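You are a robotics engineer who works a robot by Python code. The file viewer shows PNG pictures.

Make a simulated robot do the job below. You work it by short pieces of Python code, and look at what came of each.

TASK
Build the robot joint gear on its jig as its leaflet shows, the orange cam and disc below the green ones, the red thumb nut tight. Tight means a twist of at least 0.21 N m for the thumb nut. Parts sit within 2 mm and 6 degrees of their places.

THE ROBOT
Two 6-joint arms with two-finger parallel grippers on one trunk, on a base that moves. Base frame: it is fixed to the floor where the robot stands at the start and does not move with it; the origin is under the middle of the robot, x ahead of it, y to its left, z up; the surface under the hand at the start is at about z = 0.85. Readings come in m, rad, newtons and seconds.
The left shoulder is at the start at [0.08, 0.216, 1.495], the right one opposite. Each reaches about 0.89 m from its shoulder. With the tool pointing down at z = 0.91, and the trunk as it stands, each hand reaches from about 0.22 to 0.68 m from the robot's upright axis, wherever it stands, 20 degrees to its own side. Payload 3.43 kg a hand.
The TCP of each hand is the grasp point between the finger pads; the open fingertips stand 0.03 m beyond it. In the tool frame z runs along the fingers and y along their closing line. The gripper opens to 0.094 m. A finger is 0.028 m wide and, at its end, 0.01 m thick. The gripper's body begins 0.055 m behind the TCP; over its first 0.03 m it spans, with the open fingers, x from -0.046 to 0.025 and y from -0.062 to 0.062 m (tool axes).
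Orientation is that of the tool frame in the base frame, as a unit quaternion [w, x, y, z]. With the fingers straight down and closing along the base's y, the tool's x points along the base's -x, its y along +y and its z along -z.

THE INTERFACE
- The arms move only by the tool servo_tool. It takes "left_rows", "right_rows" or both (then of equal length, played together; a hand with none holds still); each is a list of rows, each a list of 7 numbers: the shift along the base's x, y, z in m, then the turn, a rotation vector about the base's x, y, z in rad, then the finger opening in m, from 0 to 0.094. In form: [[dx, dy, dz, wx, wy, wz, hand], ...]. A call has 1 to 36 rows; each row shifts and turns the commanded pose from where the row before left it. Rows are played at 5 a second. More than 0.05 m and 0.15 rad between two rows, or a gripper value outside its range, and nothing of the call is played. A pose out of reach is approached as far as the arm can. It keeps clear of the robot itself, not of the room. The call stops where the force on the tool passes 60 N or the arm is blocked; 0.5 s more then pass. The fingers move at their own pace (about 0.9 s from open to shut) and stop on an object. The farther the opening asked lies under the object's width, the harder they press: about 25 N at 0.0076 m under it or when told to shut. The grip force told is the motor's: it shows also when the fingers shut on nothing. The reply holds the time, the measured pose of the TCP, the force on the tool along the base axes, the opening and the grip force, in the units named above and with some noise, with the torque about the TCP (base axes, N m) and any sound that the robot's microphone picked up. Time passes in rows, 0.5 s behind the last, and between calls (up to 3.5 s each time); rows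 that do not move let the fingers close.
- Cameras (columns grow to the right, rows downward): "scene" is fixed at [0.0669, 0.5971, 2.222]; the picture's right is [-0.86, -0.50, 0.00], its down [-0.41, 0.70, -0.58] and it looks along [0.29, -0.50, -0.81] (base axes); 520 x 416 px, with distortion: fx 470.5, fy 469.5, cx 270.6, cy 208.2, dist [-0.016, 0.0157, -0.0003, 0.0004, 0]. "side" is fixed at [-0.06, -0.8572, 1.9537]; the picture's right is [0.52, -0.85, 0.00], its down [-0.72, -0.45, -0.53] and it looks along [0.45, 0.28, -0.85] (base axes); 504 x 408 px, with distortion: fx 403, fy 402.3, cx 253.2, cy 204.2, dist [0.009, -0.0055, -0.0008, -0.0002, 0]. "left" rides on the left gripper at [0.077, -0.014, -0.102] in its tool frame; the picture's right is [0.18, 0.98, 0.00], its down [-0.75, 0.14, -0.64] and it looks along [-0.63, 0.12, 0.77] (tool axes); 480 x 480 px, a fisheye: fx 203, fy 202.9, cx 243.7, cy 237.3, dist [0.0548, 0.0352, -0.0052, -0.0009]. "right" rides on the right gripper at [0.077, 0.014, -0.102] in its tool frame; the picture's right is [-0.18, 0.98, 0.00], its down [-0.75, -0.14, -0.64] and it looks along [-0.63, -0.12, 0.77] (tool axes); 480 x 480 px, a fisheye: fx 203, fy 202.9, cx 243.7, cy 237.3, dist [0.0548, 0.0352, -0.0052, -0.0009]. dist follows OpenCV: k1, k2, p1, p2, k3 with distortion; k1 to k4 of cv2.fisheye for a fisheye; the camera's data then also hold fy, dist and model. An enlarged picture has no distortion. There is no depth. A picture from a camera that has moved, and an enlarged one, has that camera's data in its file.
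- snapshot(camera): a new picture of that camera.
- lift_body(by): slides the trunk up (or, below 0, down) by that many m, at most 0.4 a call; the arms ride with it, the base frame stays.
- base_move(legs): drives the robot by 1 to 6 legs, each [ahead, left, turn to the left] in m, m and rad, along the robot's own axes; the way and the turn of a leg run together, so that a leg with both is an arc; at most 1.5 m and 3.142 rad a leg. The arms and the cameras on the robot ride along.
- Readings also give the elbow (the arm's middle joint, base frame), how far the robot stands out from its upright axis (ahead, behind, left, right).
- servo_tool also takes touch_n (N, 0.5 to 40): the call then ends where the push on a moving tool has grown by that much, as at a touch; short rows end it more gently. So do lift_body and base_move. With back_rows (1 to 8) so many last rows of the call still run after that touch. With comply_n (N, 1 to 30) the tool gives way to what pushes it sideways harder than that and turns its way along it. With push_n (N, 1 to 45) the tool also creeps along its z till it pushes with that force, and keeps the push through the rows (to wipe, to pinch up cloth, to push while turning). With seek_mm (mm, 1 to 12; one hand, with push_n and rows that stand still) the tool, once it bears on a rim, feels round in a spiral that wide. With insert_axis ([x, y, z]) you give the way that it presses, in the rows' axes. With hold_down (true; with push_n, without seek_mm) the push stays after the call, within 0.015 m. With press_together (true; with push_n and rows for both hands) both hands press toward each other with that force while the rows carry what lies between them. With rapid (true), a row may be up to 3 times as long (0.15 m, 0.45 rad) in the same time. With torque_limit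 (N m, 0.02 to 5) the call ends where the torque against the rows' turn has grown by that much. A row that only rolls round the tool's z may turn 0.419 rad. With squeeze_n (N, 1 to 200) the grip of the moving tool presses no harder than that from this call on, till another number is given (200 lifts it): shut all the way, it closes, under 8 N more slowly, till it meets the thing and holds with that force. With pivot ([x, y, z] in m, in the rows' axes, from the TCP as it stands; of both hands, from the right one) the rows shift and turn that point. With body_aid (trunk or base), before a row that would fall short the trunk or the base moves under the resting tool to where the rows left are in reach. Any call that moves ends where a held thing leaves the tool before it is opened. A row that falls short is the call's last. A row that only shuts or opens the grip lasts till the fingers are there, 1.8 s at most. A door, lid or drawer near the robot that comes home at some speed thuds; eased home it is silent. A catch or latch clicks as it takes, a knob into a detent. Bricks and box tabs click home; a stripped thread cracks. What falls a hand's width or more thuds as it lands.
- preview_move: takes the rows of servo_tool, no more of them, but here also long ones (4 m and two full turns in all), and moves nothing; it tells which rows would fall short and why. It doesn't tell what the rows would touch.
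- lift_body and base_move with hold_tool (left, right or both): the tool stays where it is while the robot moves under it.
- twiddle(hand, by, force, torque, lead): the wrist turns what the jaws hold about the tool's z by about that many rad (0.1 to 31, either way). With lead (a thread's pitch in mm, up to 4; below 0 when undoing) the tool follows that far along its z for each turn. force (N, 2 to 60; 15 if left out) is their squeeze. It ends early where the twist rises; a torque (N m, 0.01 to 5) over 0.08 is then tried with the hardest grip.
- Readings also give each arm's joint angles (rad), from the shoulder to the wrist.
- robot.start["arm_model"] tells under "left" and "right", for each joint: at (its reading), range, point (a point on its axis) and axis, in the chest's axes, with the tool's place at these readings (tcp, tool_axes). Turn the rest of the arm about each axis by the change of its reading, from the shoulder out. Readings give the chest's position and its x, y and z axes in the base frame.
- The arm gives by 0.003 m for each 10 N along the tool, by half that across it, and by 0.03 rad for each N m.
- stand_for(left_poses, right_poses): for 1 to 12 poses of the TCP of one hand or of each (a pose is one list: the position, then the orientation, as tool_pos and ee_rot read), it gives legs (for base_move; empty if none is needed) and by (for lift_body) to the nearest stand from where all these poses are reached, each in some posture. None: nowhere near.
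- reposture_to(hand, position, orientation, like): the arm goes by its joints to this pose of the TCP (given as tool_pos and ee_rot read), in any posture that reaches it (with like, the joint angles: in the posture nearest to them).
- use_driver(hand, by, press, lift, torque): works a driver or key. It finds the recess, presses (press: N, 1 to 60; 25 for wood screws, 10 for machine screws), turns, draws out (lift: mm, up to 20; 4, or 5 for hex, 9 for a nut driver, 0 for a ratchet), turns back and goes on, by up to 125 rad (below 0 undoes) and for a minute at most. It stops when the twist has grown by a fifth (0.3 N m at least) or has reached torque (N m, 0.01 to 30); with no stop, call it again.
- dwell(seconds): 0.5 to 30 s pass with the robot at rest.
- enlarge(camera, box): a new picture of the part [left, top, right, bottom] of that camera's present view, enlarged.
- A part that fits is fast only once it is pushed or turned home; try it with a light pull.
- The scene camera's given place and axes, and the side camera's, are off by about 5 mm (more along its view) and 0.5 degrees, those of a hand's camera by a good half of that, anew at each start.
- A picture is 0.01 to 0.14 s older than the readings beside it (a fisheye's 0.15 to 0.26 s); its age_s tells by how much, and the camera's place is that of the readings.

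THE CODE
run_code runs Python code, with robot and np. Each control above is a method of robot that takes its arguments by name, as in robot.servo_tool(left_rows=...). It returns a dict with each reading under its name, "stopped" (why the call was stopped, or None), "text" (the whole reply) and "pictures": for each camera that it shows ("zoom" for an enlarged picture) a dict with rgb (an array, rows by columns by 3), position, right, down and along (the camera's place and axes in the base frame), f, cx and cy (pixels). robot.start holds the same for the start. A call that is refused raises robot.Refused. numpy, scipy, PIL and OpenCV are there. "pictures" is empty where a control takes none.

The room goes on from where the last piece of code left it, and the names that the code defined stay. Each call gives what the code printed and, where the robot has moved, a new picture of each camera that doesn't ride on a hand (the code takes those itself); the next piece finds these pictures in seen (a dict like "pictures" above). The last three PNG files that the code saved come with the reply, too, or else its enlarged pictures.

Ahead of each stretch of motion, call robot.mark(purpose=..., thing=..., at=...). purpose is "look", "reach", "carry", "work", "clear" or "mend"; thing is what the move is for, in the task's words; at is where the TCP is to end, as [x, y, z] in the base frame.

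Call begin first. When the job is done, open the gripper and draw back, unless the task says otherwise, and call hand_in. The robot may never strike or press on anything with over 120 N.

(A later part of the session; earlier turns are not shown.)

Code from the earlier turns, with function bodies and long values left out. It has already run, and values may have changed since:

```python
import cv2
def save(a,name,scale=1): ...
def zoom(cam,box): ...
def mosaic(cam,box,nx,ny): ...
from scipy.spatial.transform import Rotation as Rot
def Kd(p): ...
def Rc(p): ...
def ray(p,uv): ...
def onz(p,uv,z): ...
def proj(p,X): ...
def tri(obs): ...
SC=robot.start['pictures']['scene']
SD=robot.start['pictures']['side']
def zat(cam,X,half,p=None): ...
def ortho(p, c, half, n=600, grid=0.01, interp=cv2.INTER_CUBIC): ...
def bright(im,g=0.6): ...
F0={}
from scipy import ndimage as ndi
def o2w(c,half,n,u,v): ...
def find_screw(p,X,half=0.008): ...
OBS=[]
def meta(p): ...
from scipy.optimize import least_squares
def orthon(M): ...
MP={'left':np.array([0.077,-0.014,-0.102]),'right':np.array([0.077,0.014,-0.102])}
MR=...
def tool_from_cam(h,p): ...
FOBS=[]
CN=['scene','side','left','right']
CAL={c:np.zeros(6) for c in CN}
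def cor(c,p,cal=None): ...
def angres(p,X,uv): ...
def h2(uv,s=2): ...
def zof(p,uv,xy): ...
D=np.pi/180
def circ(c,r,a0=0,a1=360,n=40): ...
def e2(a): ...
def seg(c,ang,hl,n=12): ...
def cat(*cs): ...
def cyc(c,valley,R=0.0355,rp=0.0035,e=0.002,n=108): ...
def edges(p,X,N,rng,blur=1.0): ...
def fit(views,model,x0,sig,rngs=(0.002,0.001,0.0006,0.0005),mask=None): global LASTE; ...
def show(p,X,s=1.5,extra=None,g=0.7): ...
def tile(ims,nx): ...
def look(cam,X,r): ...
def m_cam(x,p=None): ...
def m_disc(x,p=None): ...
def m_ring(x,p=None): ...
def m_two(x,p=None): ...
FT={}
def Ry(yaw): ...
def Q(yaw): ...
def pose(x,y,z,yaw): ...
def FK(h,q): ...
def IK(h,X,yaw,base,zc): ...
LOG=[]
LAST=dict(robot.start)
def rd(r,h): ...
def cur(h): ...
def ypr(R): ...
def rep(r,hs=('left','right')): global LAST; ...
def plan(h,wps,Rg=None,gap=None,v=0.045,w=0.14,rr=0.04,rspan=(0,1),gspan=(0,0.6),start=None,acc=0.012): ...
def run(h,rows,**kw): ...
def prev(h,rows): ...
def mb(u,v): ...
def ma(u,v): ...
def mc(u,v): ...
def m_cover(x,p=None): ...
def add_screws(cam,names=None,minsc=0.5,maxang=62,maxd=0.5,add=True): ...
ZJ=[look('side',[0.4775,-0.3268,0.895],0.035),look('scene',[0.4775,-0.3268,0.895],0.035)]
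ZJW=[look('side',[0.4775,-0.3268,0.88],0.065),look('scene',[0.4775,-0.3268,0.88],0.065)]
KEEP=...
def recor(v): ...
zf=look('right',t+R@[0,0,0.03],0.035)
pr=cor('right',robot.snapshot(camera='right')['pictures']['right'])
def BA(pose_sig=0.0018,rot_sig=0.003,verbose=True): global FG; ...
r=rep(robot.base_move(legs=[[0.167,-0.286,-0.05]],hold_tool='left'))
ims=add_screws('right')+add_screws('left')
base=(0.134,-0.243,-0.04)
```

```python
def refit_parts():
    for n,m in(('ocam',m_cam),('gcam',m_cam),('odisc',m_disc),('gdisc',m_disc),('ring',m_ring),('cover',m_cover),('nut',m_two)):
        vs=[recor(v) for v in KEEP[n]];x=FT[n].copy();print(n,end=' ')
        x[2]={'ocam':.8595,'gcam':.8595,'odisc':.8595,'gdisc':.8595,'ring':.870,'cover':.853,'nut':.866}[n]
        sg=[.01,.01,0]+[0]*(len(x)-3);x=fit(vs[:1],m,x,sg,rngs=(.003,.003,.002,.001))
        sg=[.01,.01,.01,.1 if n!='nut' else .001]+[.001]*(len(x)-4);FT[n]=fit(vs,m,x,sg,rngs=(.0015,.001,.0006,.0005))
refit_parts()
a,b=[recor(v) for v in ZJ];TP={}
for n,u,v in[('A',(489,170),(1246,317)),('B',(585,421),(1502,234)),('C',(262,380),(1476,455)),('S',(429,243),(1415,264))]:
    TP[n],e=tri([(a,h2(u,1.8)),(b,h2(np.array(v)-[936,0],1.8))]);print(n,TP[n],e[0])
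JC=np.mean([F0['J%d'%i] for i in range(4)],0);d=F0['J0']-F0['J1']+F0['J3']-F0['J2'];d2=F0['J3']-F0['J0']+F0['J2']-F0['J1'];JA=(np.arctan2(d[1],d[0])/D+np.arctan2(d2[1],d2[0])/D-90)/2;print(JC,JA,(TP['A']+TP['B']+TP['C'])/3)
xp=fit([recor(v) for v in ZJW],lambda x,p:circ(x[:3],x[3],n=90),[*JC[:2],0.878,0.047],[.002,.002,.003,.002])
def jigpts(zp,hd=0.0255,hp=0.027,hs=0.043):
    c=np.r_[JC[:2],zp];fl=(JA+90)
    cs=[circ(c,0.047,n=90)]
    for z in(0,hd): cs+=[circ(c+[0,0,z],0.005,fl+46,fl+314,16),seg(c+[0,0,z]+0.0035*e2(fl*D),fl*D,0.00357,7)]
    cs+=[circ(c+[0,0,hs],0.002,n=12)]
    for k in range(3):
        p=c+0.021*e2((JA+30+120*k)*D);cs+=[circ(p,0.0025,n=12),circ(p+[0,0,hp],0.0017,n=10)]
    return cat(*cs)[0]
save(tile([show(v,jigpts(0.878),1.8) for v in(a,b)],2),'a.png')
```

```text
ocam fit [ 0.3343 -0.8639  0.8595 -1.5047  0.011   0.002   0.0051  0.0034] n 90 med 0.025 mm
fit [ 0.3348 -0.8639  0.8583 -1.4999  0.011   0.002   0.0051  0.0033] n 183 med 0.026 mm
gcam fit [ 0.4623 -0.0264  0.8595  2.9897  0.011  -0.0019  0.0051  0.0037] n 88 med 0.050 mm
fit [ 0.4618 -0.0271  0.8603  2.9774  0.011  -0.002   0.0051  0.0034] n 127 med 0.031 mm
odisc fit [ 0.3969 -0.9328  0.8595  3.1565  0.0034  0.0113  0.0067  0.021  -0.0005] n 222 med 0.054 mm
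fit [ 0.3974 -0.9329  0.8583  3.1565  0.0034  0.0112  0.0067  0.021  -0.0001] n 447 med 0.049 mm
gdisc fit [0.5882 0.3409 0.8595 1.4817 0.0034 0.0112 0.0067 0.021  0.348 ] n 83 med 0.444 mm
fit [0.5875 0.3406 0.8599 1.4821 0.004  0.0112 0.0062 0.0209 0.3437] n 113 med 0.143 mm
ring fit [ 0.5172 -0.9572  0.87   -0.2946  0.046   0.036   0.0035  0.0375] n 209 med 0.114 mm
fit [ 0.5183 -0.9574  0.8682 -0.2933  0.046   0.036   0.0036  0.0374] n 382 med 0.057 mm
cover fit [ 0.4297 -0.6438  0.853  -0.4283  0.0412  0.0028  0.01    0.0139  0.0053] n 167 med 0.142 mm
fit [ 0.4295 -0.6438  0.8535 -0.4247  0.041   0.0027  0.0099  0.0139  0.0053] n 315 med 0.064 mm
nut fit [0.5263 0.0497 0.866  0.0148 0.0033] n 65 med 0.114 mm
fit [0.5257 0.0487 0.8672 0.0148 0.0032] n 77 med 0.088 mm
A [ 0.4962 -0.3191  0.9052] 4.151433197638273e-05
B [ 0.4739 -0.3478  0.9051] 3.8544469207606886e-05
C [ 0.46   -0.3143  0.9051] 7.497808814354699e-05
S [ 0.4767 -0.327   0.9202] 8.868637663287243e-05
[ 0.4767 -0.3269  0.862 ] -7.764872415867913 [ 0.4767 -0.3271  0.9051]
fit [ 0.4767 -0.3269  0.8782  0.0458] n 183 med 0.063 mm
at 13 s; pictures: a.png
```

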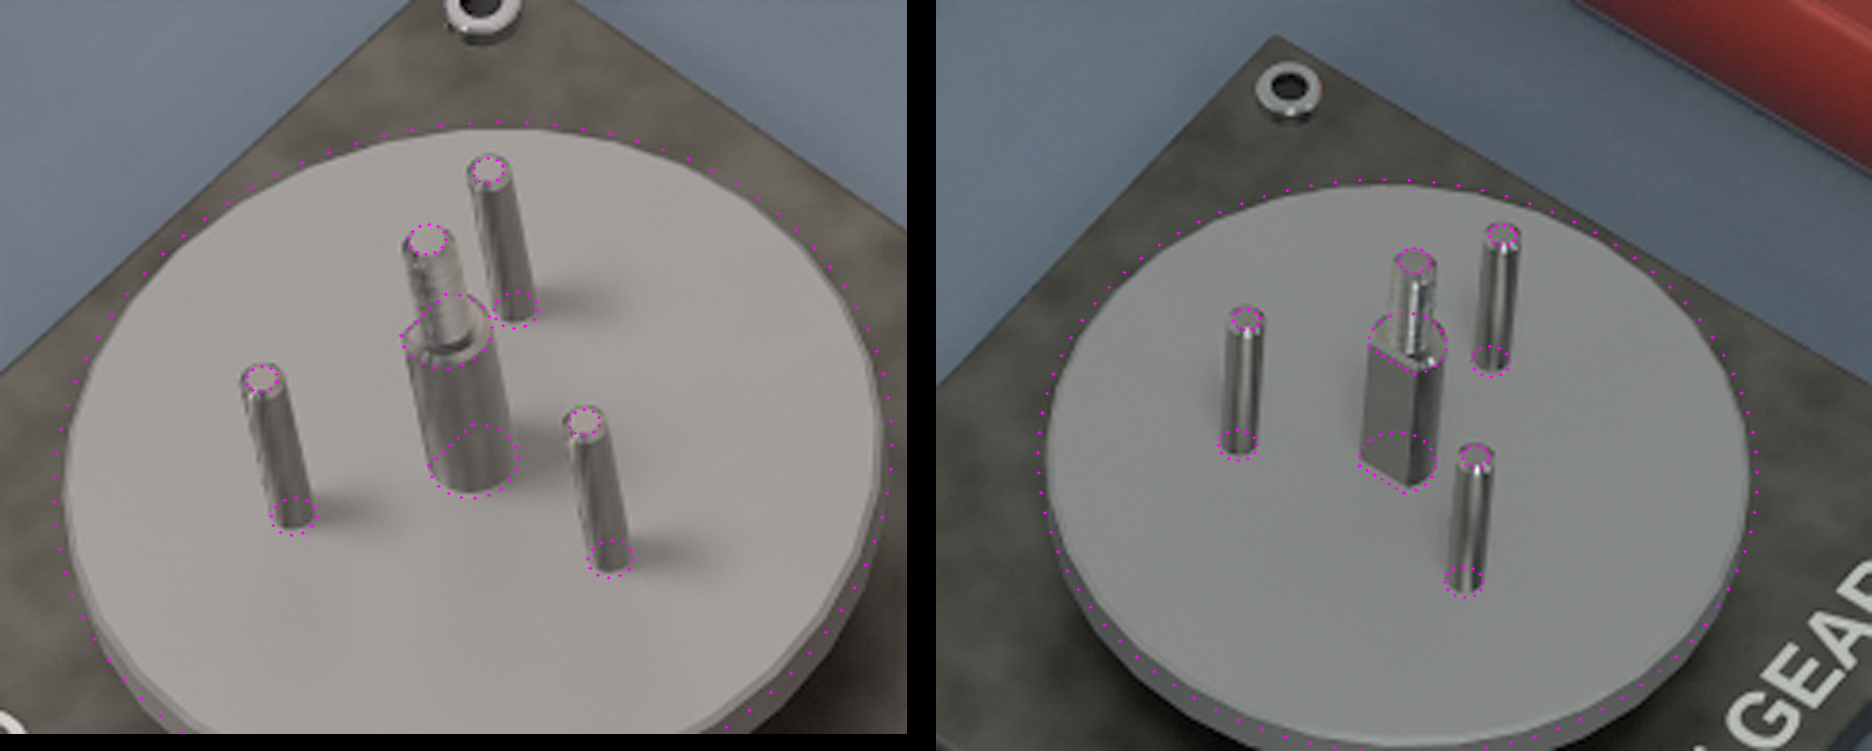

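```python
ZP=0.879
VC={'left':np.zeros(6),'right':np.zeros(6),'scene':np.zeros(6),'side':np.zeros(6)}
def corv(c,p): return cor(c,p,{c:CAL[c]+VC[c]})
def look(cam,X,r):
    p={'scene':SC,'side':SD}.get(cam)
    if p is None: p=robot.snapshot(camera=cam)['pictures'][cam]
    q=corv(cam,p);half=max(6,r/np.linalg.norm(np.array(X)-q['position'])*p['f'])
    z=zat(cam,X,half,q);o=corv(cam,z);o['raw']=meta(z);o['cam']=cam;return o
def true_tool(h,p=None):
    if p is None: p=robot.snapshot(camera=h)['pictures'][h]
    q=corv(h,p);Rm=MR[h]@Rot.from_rotvec(CAL[h][3:]).as_matrix();pm=MP[h]+MR[h]@CAL[h][:3]
    Rt=Rc(q)@Rm.T;return q['position']-Rt@pm,Rot.from_matrix(Rt)
TT={};LIM=[]
def loc(h,skip=(),maxd=0.42,keep=True):
    VC[h]=np.zeros(6);p=robot.snapshot(camera=h)['pictures'][h];q=cor(h,p);ob=[];LIM.clear()
    for n in sorted(F0):
        X=F0[n];d=X-q['position'];L=np.linalg.norm(d)
        if n in skip or d@q['along']/L<np.cos(60*D) or L>maxd or -d[2]/L<0.42 or proj(q,X)[0][1]>300: continue
        z=look(h,X,0.018);uv,s,im=find_screw(z,X,0.011);X2=onz(z,uv,X[2])
        if s>0.9: uv,s,im=find_screw(z,X2)
        cv2.putText(im,n+' %.1f'%s,(2,14),0,0.5,(255,255,0));LIM.append(im)
        if s>1.0: ob.append((h,z['raw'],uv,n))
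    def f(v): return np.concatenate([angres(cor(h,o[1],{h:CAL[h]+v}),F0[o[3]],o[2])/0.0001 for o in ob]+[v/([.002]*3+[.003]*3)])
    s=least_squares(f,np.zeros(6),x_scale=0.001,loss='soft_l1');VC[h]=s.x
    res={o[3]:round(float(np.linalg.norm(s.fun[2*i:2*i+2]))*0.1,2) for i,o in enumerate(ob)}
    if keep: OBS.extend([o for o in ob if res[o[3]]<0.3 and len(ob)>2 and not any(k[0]==h and k[3]==o[3] and np.allclose(k[1]['position'],o[1]['position'],atol=1e-7) for k in OBS)])
    TT[h]=true_tool(h,p);print('loc',h,res,'true',TT[h][0],ypr(TT[h][1]).round(2),'minus cam',(TT[h][0]-tool_from_cam(h,p)[0])*1000)
    return TT[h]
loc('right')
v=look('right',FT['ocam'][:3],0.02);v2=look('side',FT['ocam'][:3],0.02)
x=fit([v,v2],m_cam,FT['ocam'],[.003,.003,.003,.1]+[.001]*4);print(x[3]/D);FT['ocam']=x
save(tile([show(w,m_cam(x)[0],1.8,extra=circ([*x[:2],0.8505],0.011)[0]) for w in(v,v2)],2),'a.png')
YAW_PLACE=JA+30
yaw=YAW_PLACE-((JA+90)-x[3]/D);G=np.r_[x[:2],0.886]+0.0085*e2(yaw*D);print(yaw,G)
robot.mark(purpose='reach',thing='orange cam',at=[*map(float,G[:2]),0.882])
rows=plan('right',[G+[0,0,0.035],G],yaw,start=TT['right'],v=0.03,acc=0.008)
r=run('right',rows);loc('right')
v=look('right',x[:3],0.035);save(show(v,m_cam(x)[0],2),'b.png')
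```

```text
loc right {'T1': 0.02, 'T2': 0.01, 'T3': 0.01} true [ 0.3082 -0.8211  0.9714] [-145.73    0.36    0.05] minus cam [-1.4509 -0.326   0.8132]
fit [ 0.3347 -0.8639  0.8585 -1.4997  0.0111  0.002   0.0051  0.0034] n 179 med 0.019 mm
-85.92751418723624
-145.92751418723623 [ 0.3277 -0.8687  0.886 ]
t 15.3 stopped None {"right joints allow a turn about the tool's z of": [1.745, -4.189]}
  right read [ 0.329  -0.8688  0.8875] [-145.56    0.4     0.12] cam [ 0.3295 -0.8688  0.8859] [-145.57    0.33    0.02] F [-0.1, 0.3, 0.4] T [0.0, -0.01, -0.01] gap 0.0447 0.1
  base [0.1365, -0.2437, -0.038] [0.1346, -0.2424, 1.4941]
loc right {'T1': 0.03, 'T2': 0.02, 'T3': 0.02} true [ 0.327  -0.8683  0.8883] [-145.71    0.39    0.14] minus cam [-2.487   0.5072  2.4098]
at 15 s; pictures: scene, side, a.png, b.png
```

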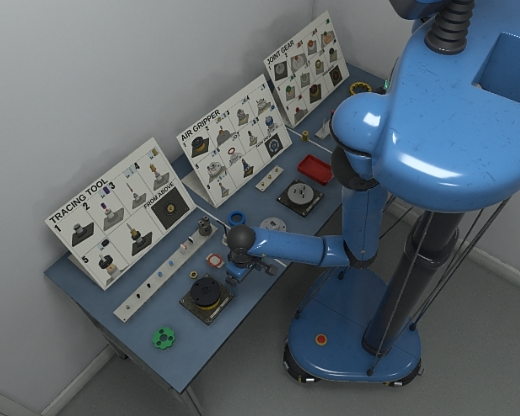

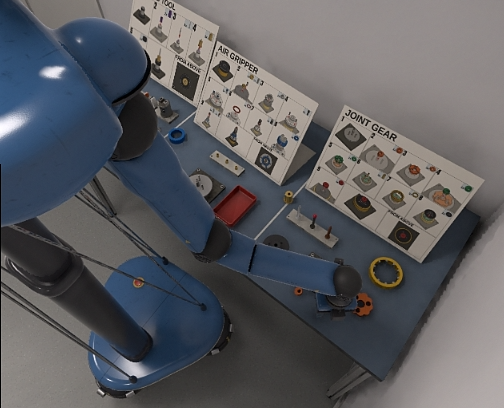

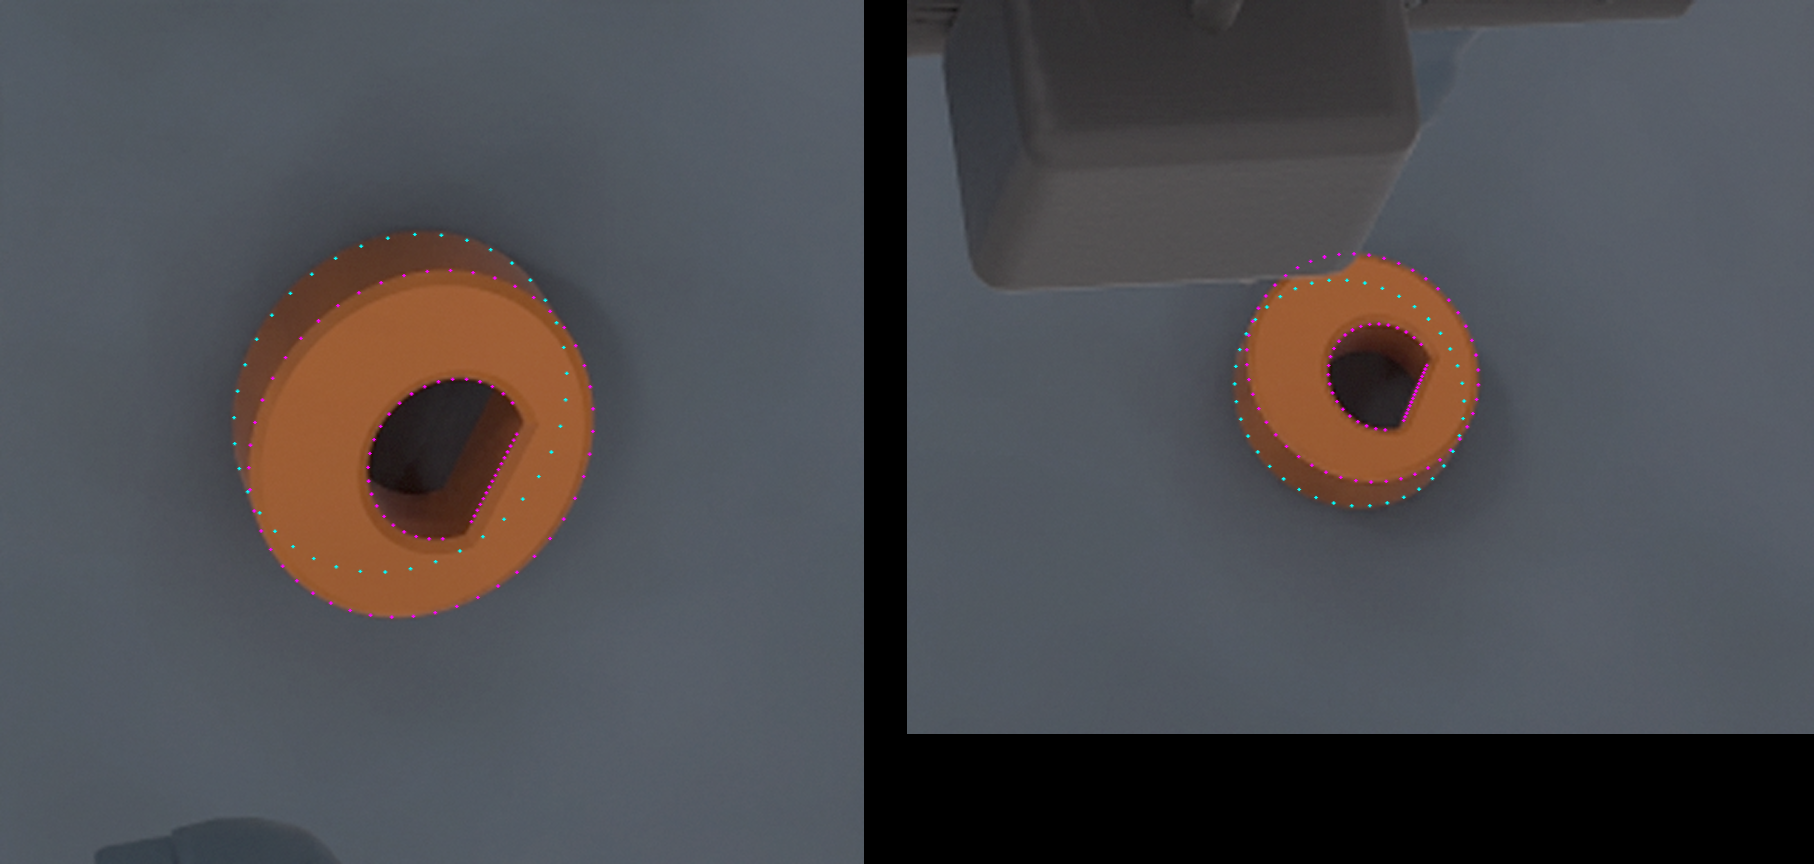

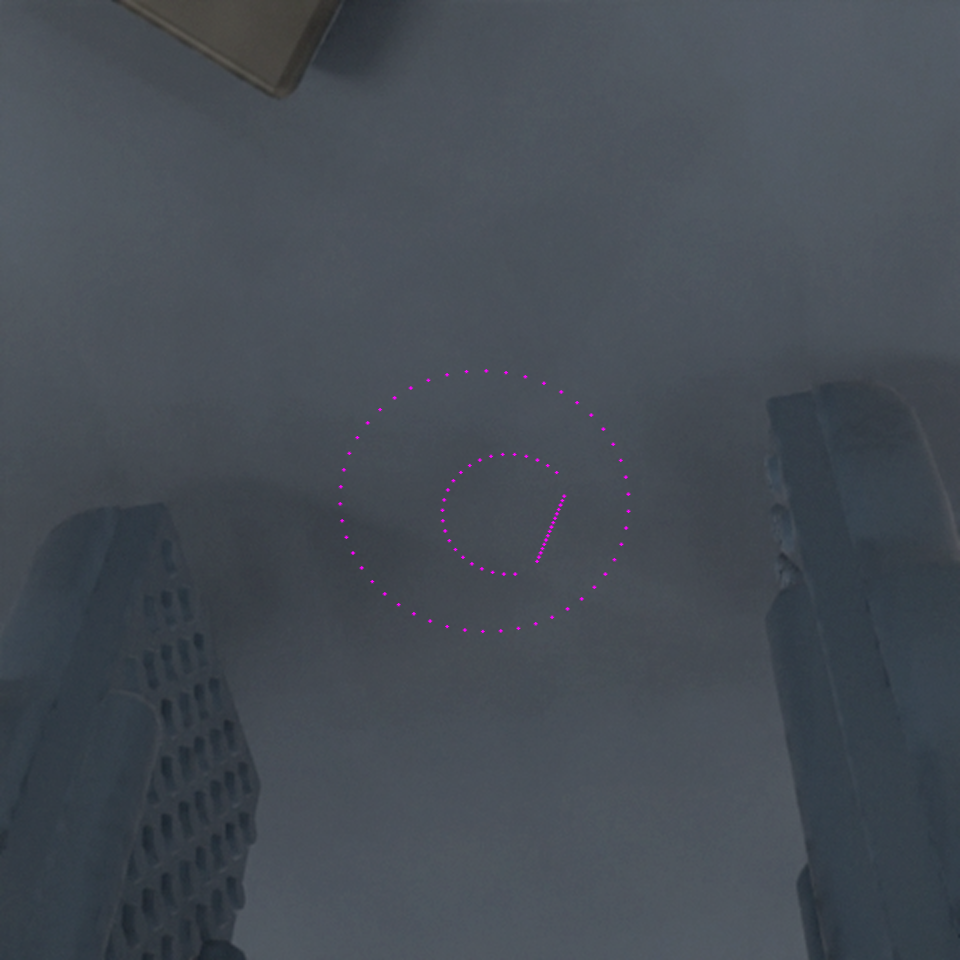

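```python
sd=cor('side',SD);sc=cor('scene',SC)
X=onz(sd,(298,291),0.8585);print(X);print(LOG[-1]['text'])
p=robot.snapshot(camera='right')['pictures']['right'];save(p['rgb'],'a.png',2)
save(tile([show(look('side',X,0.025),None,1.6),show(look('right',X,0.025),None,1.6)],2),'b.png')
save(bright(zoom('side',[250,200,420,337])['rgb']),'c.png',2)
```

```text
[ 0.3391 -0.7676  0.8585]
clock: 15.3
left_tool_pos: [0.4391, 0.1029, 1.0013]
left_ee_rot: [-0.003, 0.069, 0.998, 0.0]
left_contact_force: [-0.6, -0.1, -0.5]
left_ft_torque: [-0.01, -0.02, -0.01]
left_finger_gap: 0.094
left_finger_force: 0.1
left_joint angles: [0.593, -0.26, 0.0, 2.171, -0.002, -1.913, -0.691]
left_elbow: [0.173, -0.0598, 1.1343]
right_tool_pos: [0.329, -0.8688, 0.8875]
right_ee_rot: [-0.002, 0.955, 0.296, -0.003]
right_contact_force: [-0.1, 0.3, 0.4]
right_ft_torque: [0.0, -0.01, -0.01]
right_finger_gap: 0.0447
right_finger_force: 0.1
right_joint angles: [1.234, 0.208, 0.0, 1.304, -0.005, -1.515, 1.265]
right_elbow: [0.2374, -0.5651, 1.1492]
right joints allow a turn about the tool's z of: [1.745, -4.189]
trunk travel left (down, up): [-0.826, 0.014]
robot x, y, heading: [0.1365, -0.2437, -0.038]
stands out: [0.344, 0.405, 0.421, 0.671]
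chest position: [0.1346, -0.2424, 1.4941]
chest axes: [[0.9992, -0.0412, -0.0001], [0.0412, 0.9992, 0.0001], [0.0001, -0.0001, 1.0]]
at 15 s; pictures: a.png, b.png, c.png
```

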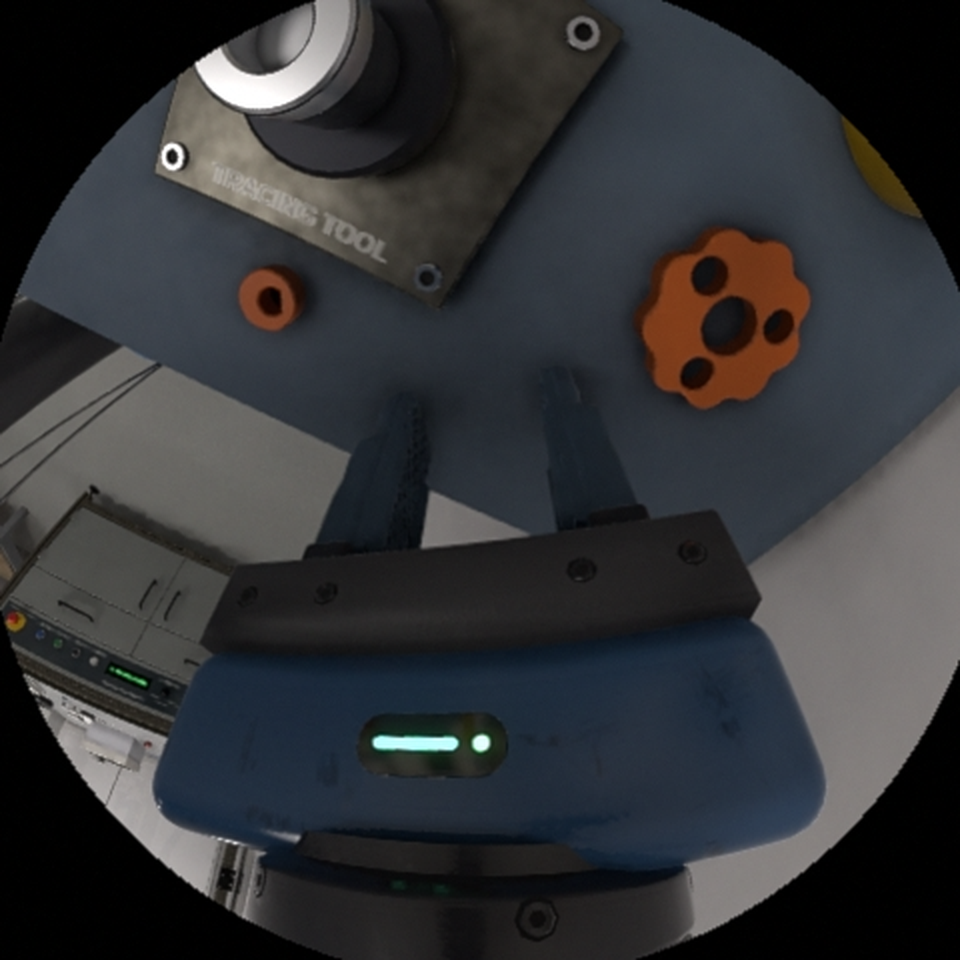

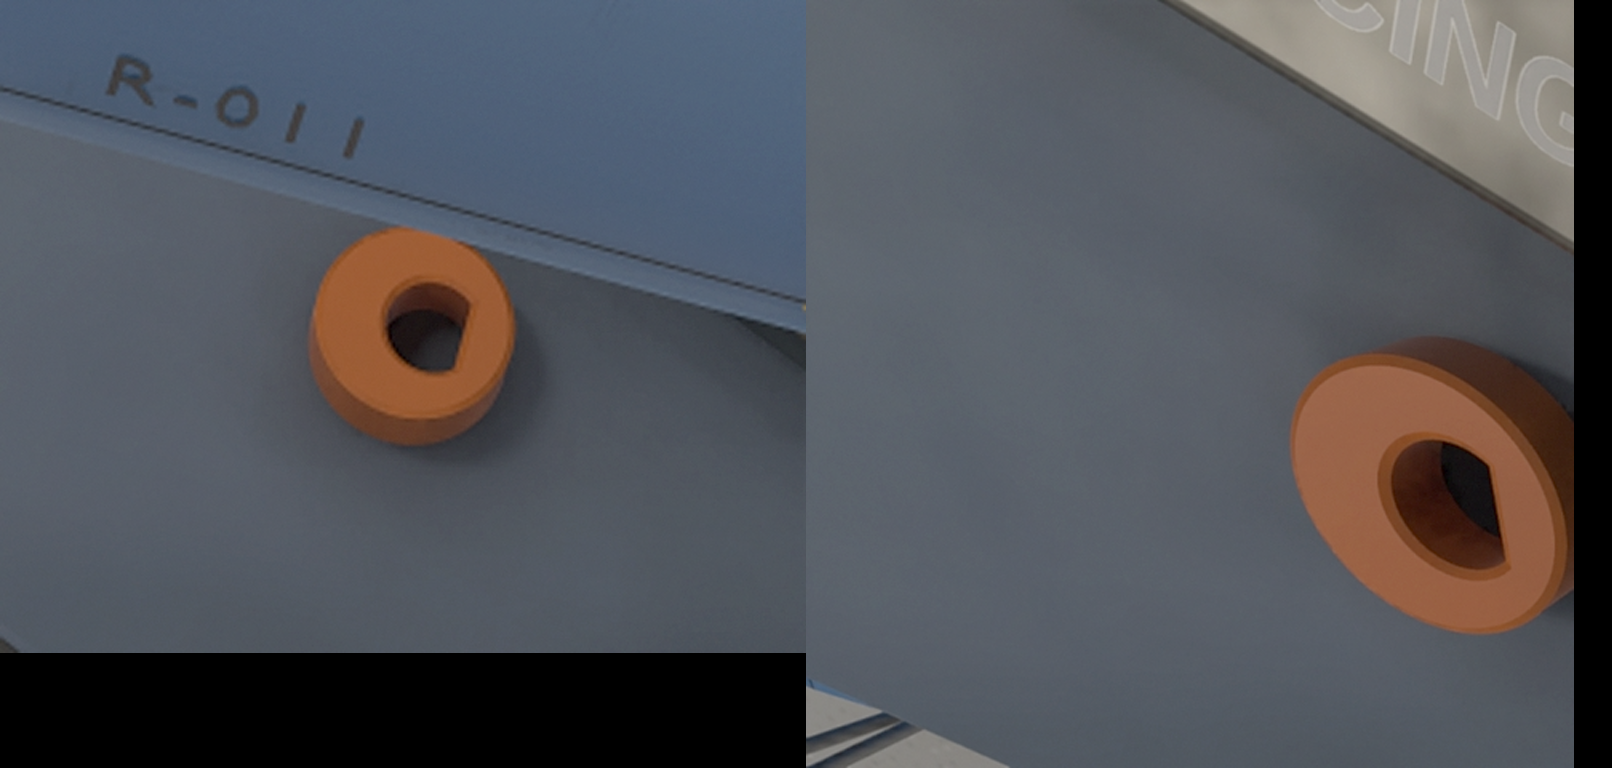

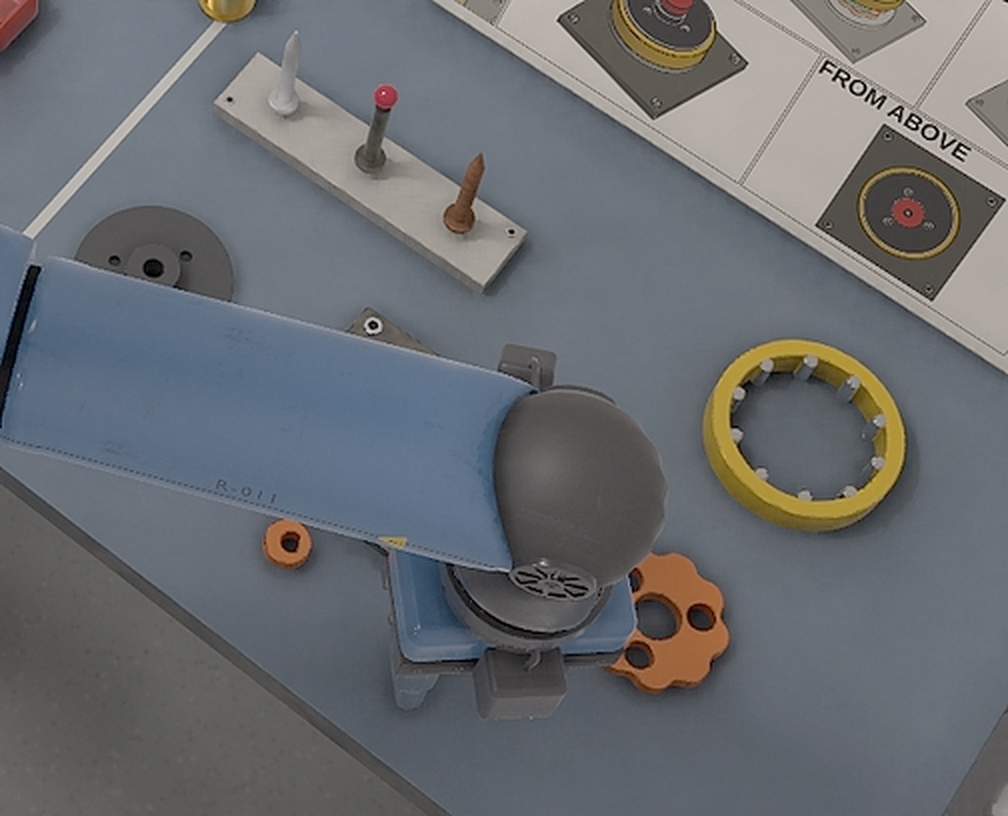

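```python
r=rep(robot.dwell(seconds=1.0),'right');loc('right')
def blob(p,col,near=None,z=0.8585,rad=0.15):
    hsv=cv2.cvtColor(p['rgb'],cv2.COLOR_RGB2HSV);lo,hi=col
    m=(hsv[...,0]>=lo)&(hsv[...,0]<=hi)&(hsv[...,1]>130)&(hsv[...,2]>60)
    lab,n=ndi.label(m);out=[]
    for i in range(1,n+1):
        vv,uu=np.nonzero(ndi.binary_fill_holes(lab==i))
        if len(uu)>15:
            X=onz(p,(uu.mean(),vv.mean()),z)
            if near is None or np.linalg.norm(X-near)<rad: out.append((len(uu),X))
    return out
p=cor('side',robot.snapshot(camera='side')['pictures']['side']);b=blob(p,(5,16),X);print(b)
X=b[0][1]
va,vb=look('side',X,0.025),look('right',X,0.025)
save(tile([show(va,None,1.6),show(vb,None,1.6)],2),'b.png')
```

```text
t 16.3 stopped None {'left_mean force': [0.04, -0.01, -0.07], 'right_mean force': [-0.01, 0.0, 0.05]}
  right read [ 0.329  -0.8686  0.8876] [-145.45    0.4     0.12] cam [ 0.3295 -0.8686  0.8861] [-145.57    0.32   -0.02] F [-0.1, -1.2, -0.5] T [-0.01, 0.02, 0.0] gap 0.0447 0.1
  base [0.1365, -0.2437, -0.038] [0.1347, -0.2423, 1.4941]
loc right {'T1': 0.04, 'T2': 0.03, 'T3': 0.02} true [ 0.3271 -0.8681  0.887 ] [-145.7     0.38    0.09] minus cam [-2.4533  0.5716  0.9209]
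[(38, array([ 0.3386, -0.7667,  0.8585]))]
at 16 s; pictures: scene, side, b.png
```

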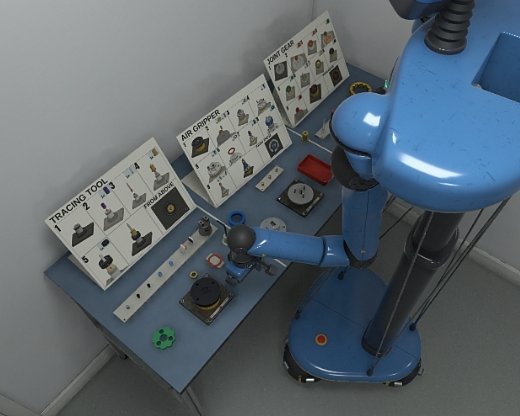

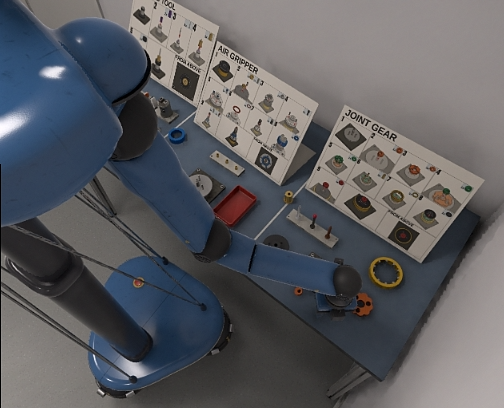

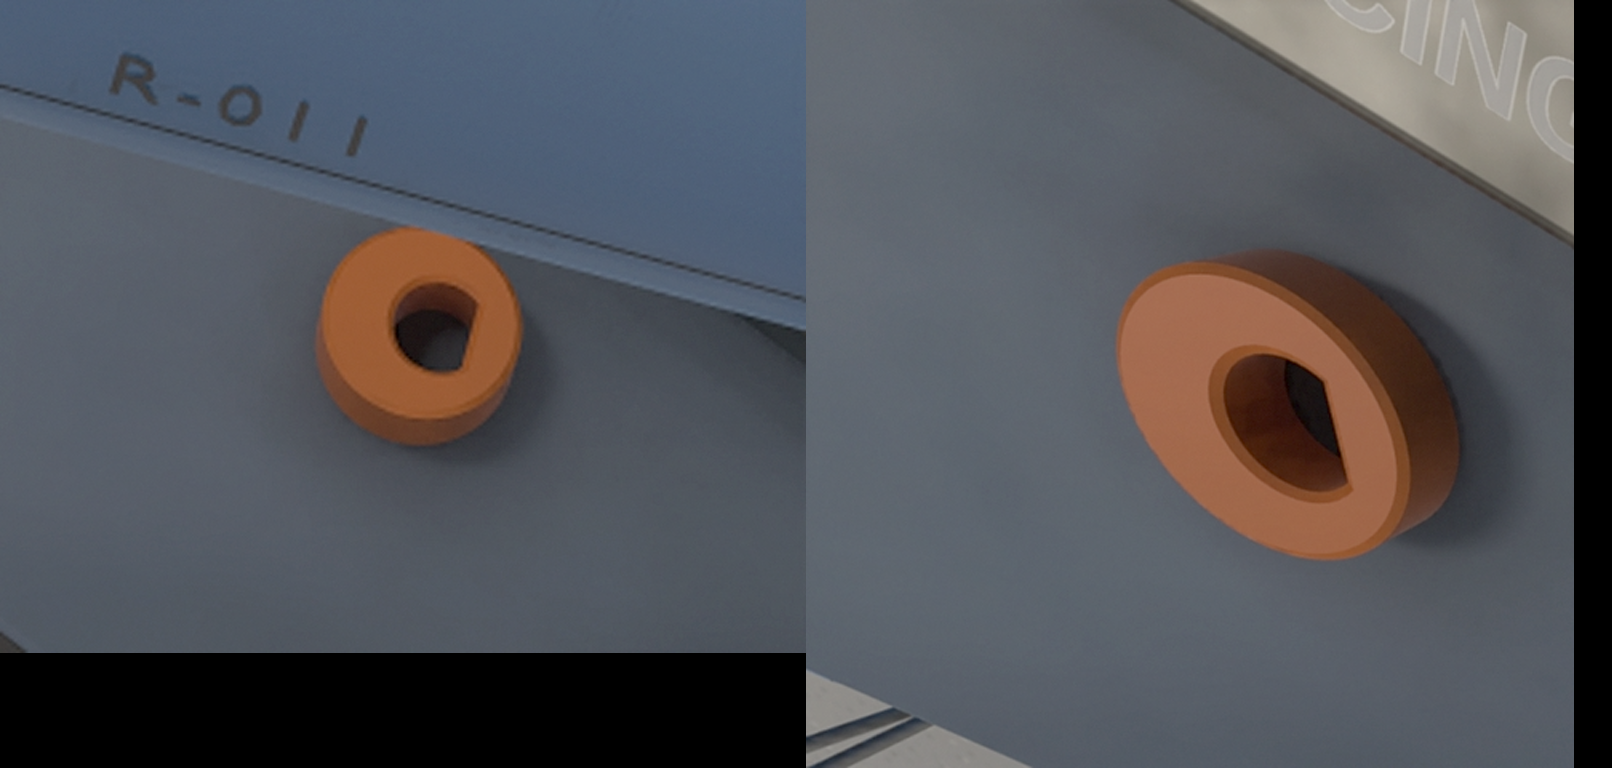

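```python
x=FT['ocam'].copy();x[:3]=onz(va,h2((421,322),1.6),0.8585);x[3]=-76*D
x=fit([va,vb],m_cam,x,[.003,.003,.002,.2]+[.0005]*4);FT['ocam']=x;print(x[3]/D)
def still(rows,n=2): return rows+[[0.]*6+[rows[-1][6]] for _ in range(n)]
yaw=YAW_PLACE-((JA+90)-x[3]/D);G=np.r_[x[:2],0.885]+0.0085*e2(yaw*D);print(yaw,G)
t=TT['right'][0]
robot.mark(purpose='mend',thing='orange cam',at=[*map(float,G[:2]),0.882])
rows=still(plan('right',[t+[0,0,0.03],G+[0,0,0.032],G],yaw,gap=0.034,start=TT['right'],v=0.03,acc=0.008,rr=0.02),1)
r=run('right',rows);loc('right')
v=look('right',x[:3],0.03);x2=fit([v],m_cam,x,[.003,.003,0,.1,0,0,0,0]);save(show(v,m_cam(x)[0],2),'b.png');save(tile(LIM,6),'a.png')
```

```text
fit [ 0.3403 -0.7684  0.8584 -1.3292  0.011   0.002   0.0051  0.0034] n 182 med 0.016 mm
-76.15644401205387
-136.15644401205384 [ 0.3341 -0.7742  0.885 ]
t 18.5 stopped None {"right joints allow a turn about the tool's z of": [1.745, -4.189]}
  right read [ 0.3355 -0.7746  0.8828] [-136.57   -0.36    0.02] cam [ 0.3365 -0.7751  0.8831] [-136.5    -0.32   -0.08] F [0.3, 0.4, -0.3] T [0.01, 0.0, 0.02] gap 0.0338 0.1
  base [0.1365, -0.2437, -0.038] [0.1346, -0.2422, 1.4941]
loc right {'T0': 0.04, 'T1': 0.02, 'T2': 0.03} true [ 0.3349 -0.7752  0.8836] [-136.75   -0.27    0.04] minus cam [-1.6131 -0.1413  0.5061]
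fit [ 0.3404 -0.7683  0.8584 -1.3431  0.011   0.002   0.0051  0.0034] n 87 med 0.021 mm
at 19 s; pictures: scene, side, b.png, a.png
```

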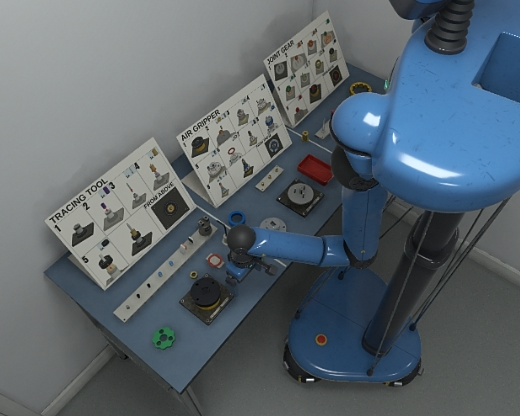

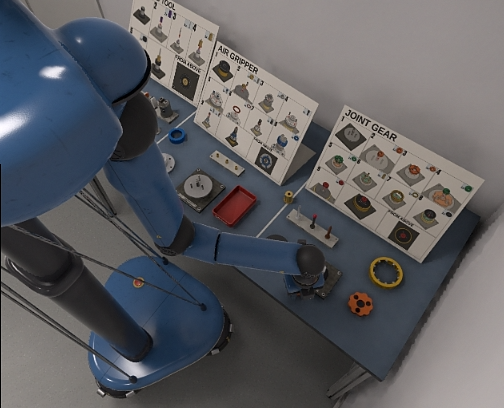

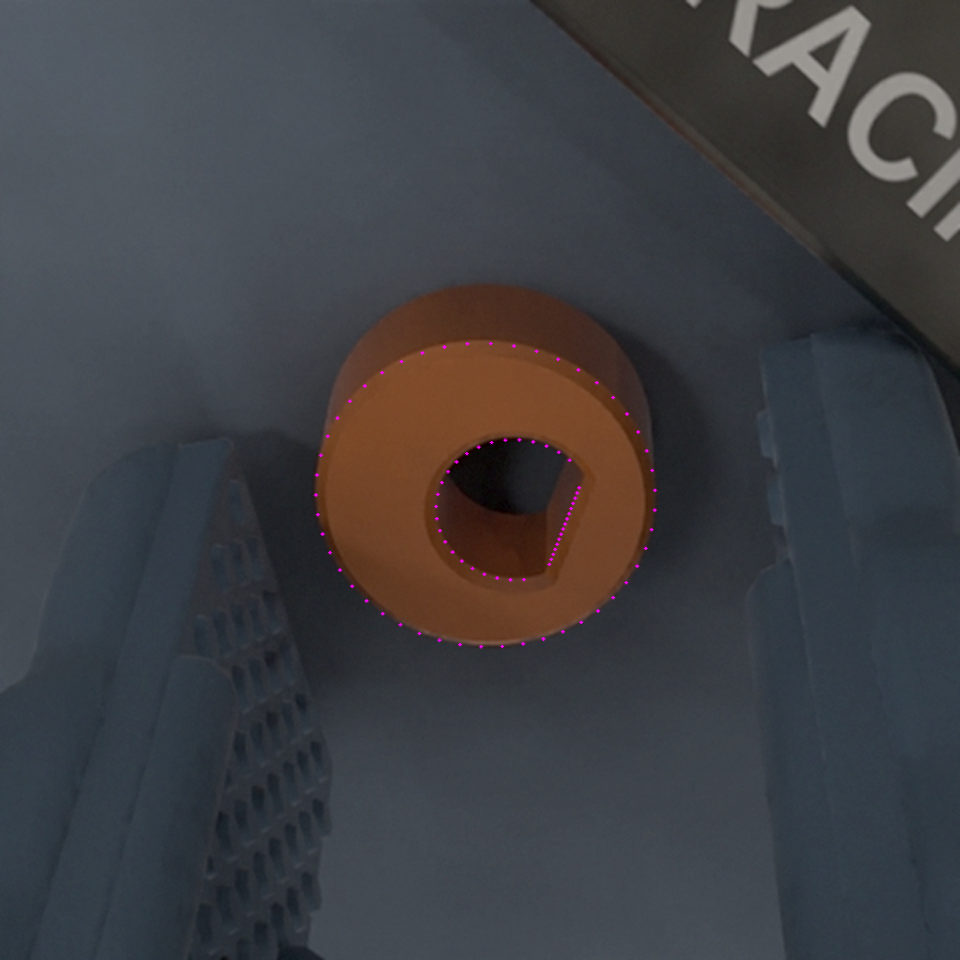

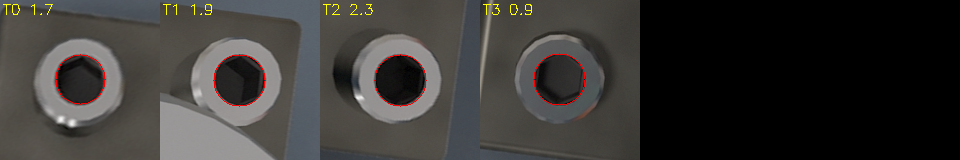

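```python
print(LAST['right_joint angles'])
robot.mark(purpose='reach',thing='orange cam',at=[0.3341,-0.7742,0.8817])
r=run('right',[[-0.0007,0.0009,-0.0019,0,0,0,0.034],[0,0,0,0,0,0,0.034],[0,0,0,0,0,0,0.012],[0,0,0,0,0,0,0.012]]);loc('right')
print(LAST['right_joint angles'])
v=look('right',x[:3],0.025);x=fit([v],m_cam,x2,[.003,.003,0,.1,0.0005,0.0005,0.0005,0.0005]);save(show(v,m_cam(x)[0],2),'b.png')
def inhand(h,X): t,R=TT[h];return R.inv().apply(np.array(X)-t)
print(inhand('right',x[:3]),x[3]/D-ypr(TT['right'][1])[0])
```

```text
[1.138, -0.04, 0.0, 1.595, 0.005, -1.552, 1.203]
t 19.8 stopped None {'left_mean force': [0.12, 0.0, -0.03], 'right_mean force': [-0.37, 0.04, 0.31], "right joints allow a turn about the tool's z of": [1.745, -4.189]}
  right read [ 0.3346 -0.7746  0.8816] [-135.95   -0.26   -0.02] cam [ 0.3355 -0.7742  0.8801] [-136.04   -0.29   -0.05] F [0.5, 0.3, 0.2] T [0.01, 0.0, 0.01] gap 0.0208 23.8
  base [0.1365, -0.2437, -0.038] [0.1346, -0.2422, 1.4941]
loc right {'T0': 0.03, 'T1': 0.02, 'T2': 0.01} true [ 0.3341 -0.7744  0.8816] [-136.26   -0.29    0.02] minus cam [-1.3521 -0.2905  1.5158]
[1.14, -0.042, 0.0, 1.59, 0.005, -1.546, 1.192]
fit [ 0.3406 -0.7683  0.8584 -1.3307  0.011   0.002   0.0052  0.0034] n 92 med 0.015 mm
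[ 0.0088 -0.0001  0.0233] 60.0126312188397
at 20 s; pictures: scene, side, b.png
```

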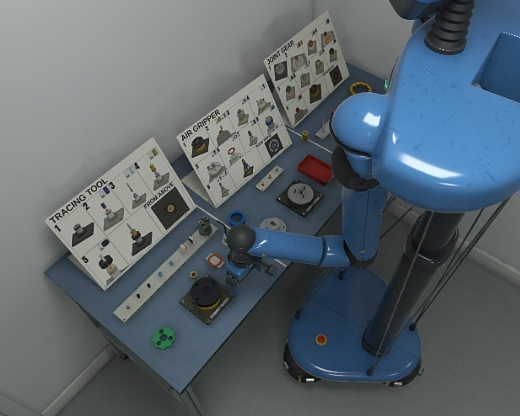

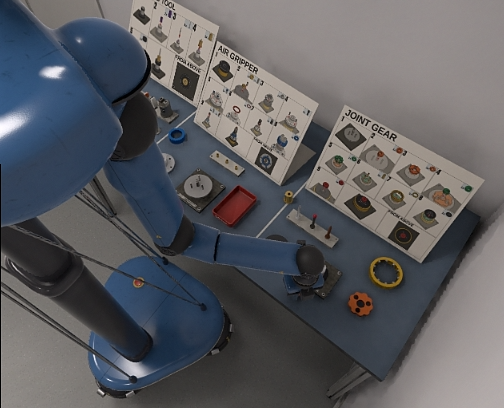

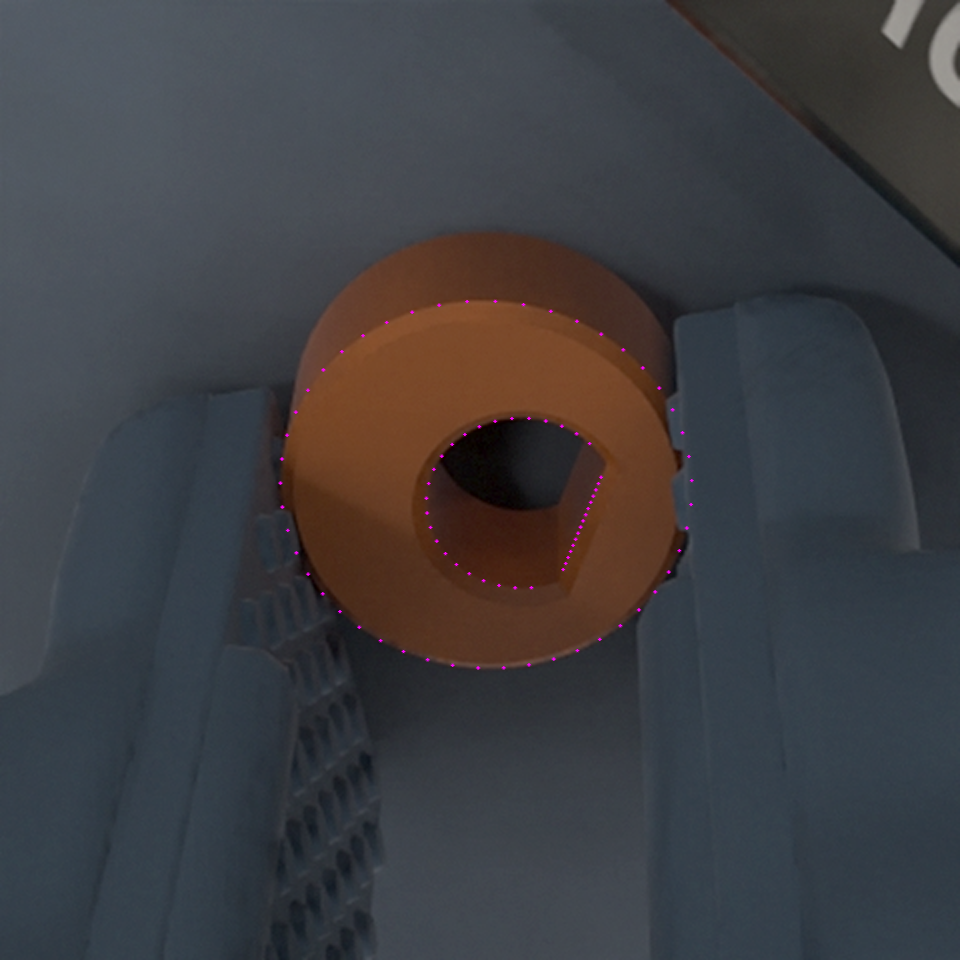

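```python
HELD={}
def hold(h,x,pt=None):
    HELD[h]=dict(c=inhand(h,x[:3]),p=inhand(h,x[:3] if pt is None else pt),a=x[3]/D-ypr(TT[h][1])[0],x=x.copy());print(HELD[h])
def held_x(h):
    t,R=TT[h];x=HELD[h]['x'].copy();x[:3]=t+R.apply(HELD[h]['c']);x[3]=(HELD[h]['a']+ypr(R)[0])*D;return x
hold('right',x,x[:3]+x[5]*e2(x[3]))
yaw=JA+90-HELD['right']['a'];G=np.r_[JC[:2],0.924+0.009]-Ry(yaw).apply(HELD['right']['p']);print(yaw,G)
t=TT['right'][0]
rows=still(plan('right',[t+[0,0,0.085],G+[0,0,0.025],G],yaw,start=TT['right'],rr=0.05,rspan=(0.04,0.93),v=0.04,acc=0.011),1)
if 'every row' in prev('right',rows):
    robot.mark(purpose='carry',thing='orange cam',at=[*map(float,G[:2]),0.911])
    r=run('right',rows);loc('right');print(LAST['right_joint angles'])
    x=held_x('right');v=look('right',x[:3]-[0,0,0.01],0.035);vs=[look(c,x[:3]-[0,0,0.01],0.035) for c in('scene','side')]
    save(tile([show(w,m_cam(x)[0],1.3,extra=jigpts(ZP,.025,.026,.041)) for w in[v]+vs],3),'b.png');save(tile(LIM,6),'a.png')
```

```text
{'c': array([ 0.0088, -0.0001,  0.0233]), 'p': array([0.0078, 0.0017, 0.0233]), 'a': np.float64(60.0126312188397), 'x': array([ 0.3406, -0.7683,  0.8584, -1.3307,  0.011 ,  0.002 ,  0.0052,  0.0034])}
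22.222496365292386 [ 0.4846 -0.3255  0.9563]
26 rows: right hand would fall short: row 9, 10, 11, 12, 13, 14, 15, 16, 17, 18, 19, 20, 21, 22, 23, 24, 25 (row 9: the arm would meet the robot's body; short by 0.021 m and 0.105 rad; another posture of the arm reaches the last pose; with body_aid the robot looks for a place from which the rows are in reach)
at 20 s; pictures: scene, side
```

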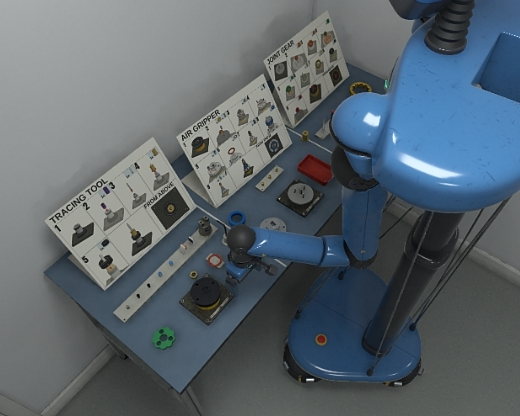

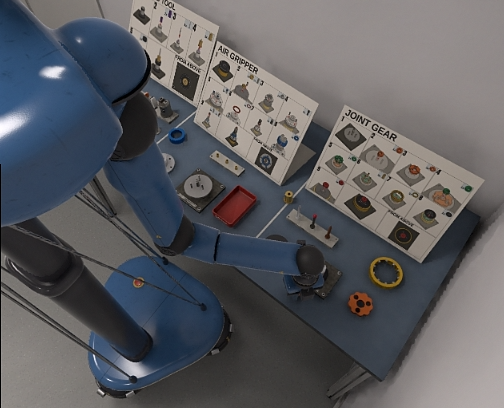

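```python
for mid in ([[0.44,-0.68,0.975],[0.50,-0.50,0.98]],[[0.46,-0.68,0.98],[0.525,-0.50,0.98]]):
    rows=still(plan('right',[t+[0,0,0.088]]+mid+[G+[0,0,0.025],G],yaw,start=TT['right'],rr=0.06,rspan=(0.04,0.93),v=0.04,acc=0.011),1);prev('right',rows)
print('cover');prev('right',plan('right',[t+[0,0,0.085],[0.43,-0.644,0.97],[0.43,-0.644,0.885]],-30,start=TT['right']))
print('gcam');prev('left',plan('left',[[0.471,-0.028,0.95],[0.471,-0.028,0.882]],-8))
print('gcam2');prev('left',plan('left',[[0.50,0.05,0.97],[0.471,-0.028,0.94],[0.471,-0.028,0.882]],-8))
```

```text
26 rows: every row is in reach
27 rows: every row is in reach
cover
17 rows: every row is in reach
gcam
9 rows: every row is in reach
gcam2
9 rows: every row is in reach
at 20 s; pictures: scene, side
```

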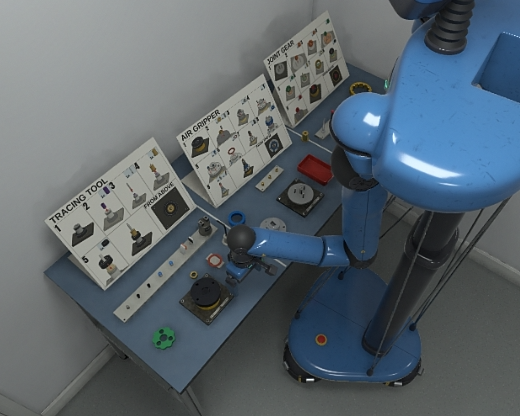

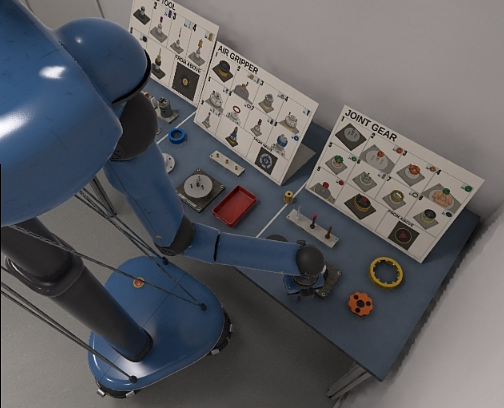

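```python
rows=still(plan('right',[t+[0,0,0.088],[0.44,-0.68,0.975],[0.50,-0.50,0.98],G+[0,0,0.025],G],yaw,start=TT['right'],rr=0.06,rspan=(0.04,0.93),v=0.04,acc=0.011),1)
robot.mark(purpose='carry',thing='orange cam',at=[*map(float,G[:2]),0.911])
r=run('right',rows);loc('right');print(LAST['right_joint angles'])
x=held_x('right');v=look('right',x[:3]-[0,0,0.01],0.035);vs=[look(c,x[:3]-[0,0,0.01],0.035) for c in('scene','side')]
save(tile([show(w,m_cam(x)[0],1.3,extra=jigpts(ZP,.025,.026,.041)) for w in[v]+vs],3),'b.png');save(tile(LIM,6),'a.png')
```

```text
t 25.2 stopped None {"right joints allow a turn about the tool's z of": [2.793, -2.967]}
  right read [ 0.4848 -0.3243  0.9574] [22.01  0.09 -0.13] cam [ 0.484  -0.3247  0.9554] [22.04  0.09 -0.18] F [1.4, 0.4, 0.5] T [-0.02, 0.0, 0.0] gap 0.0208 23.5
  base [0.1365, -0.2437, -0.038] [0.1346, -0.2424, 1.4941]
loc right {'J0': 0.02, 'J2': 0.02} true [ 0.4838 -0.3247  0.9579] [21.9   0.1  -0.13] minus cam [-0.1463  0.0317  2.445 ]
[-0.499, -0.119, 0.0, 1.904, -0.002, -1.789, 0.073]
at 25 s; pictures: scene, side, a.png
```

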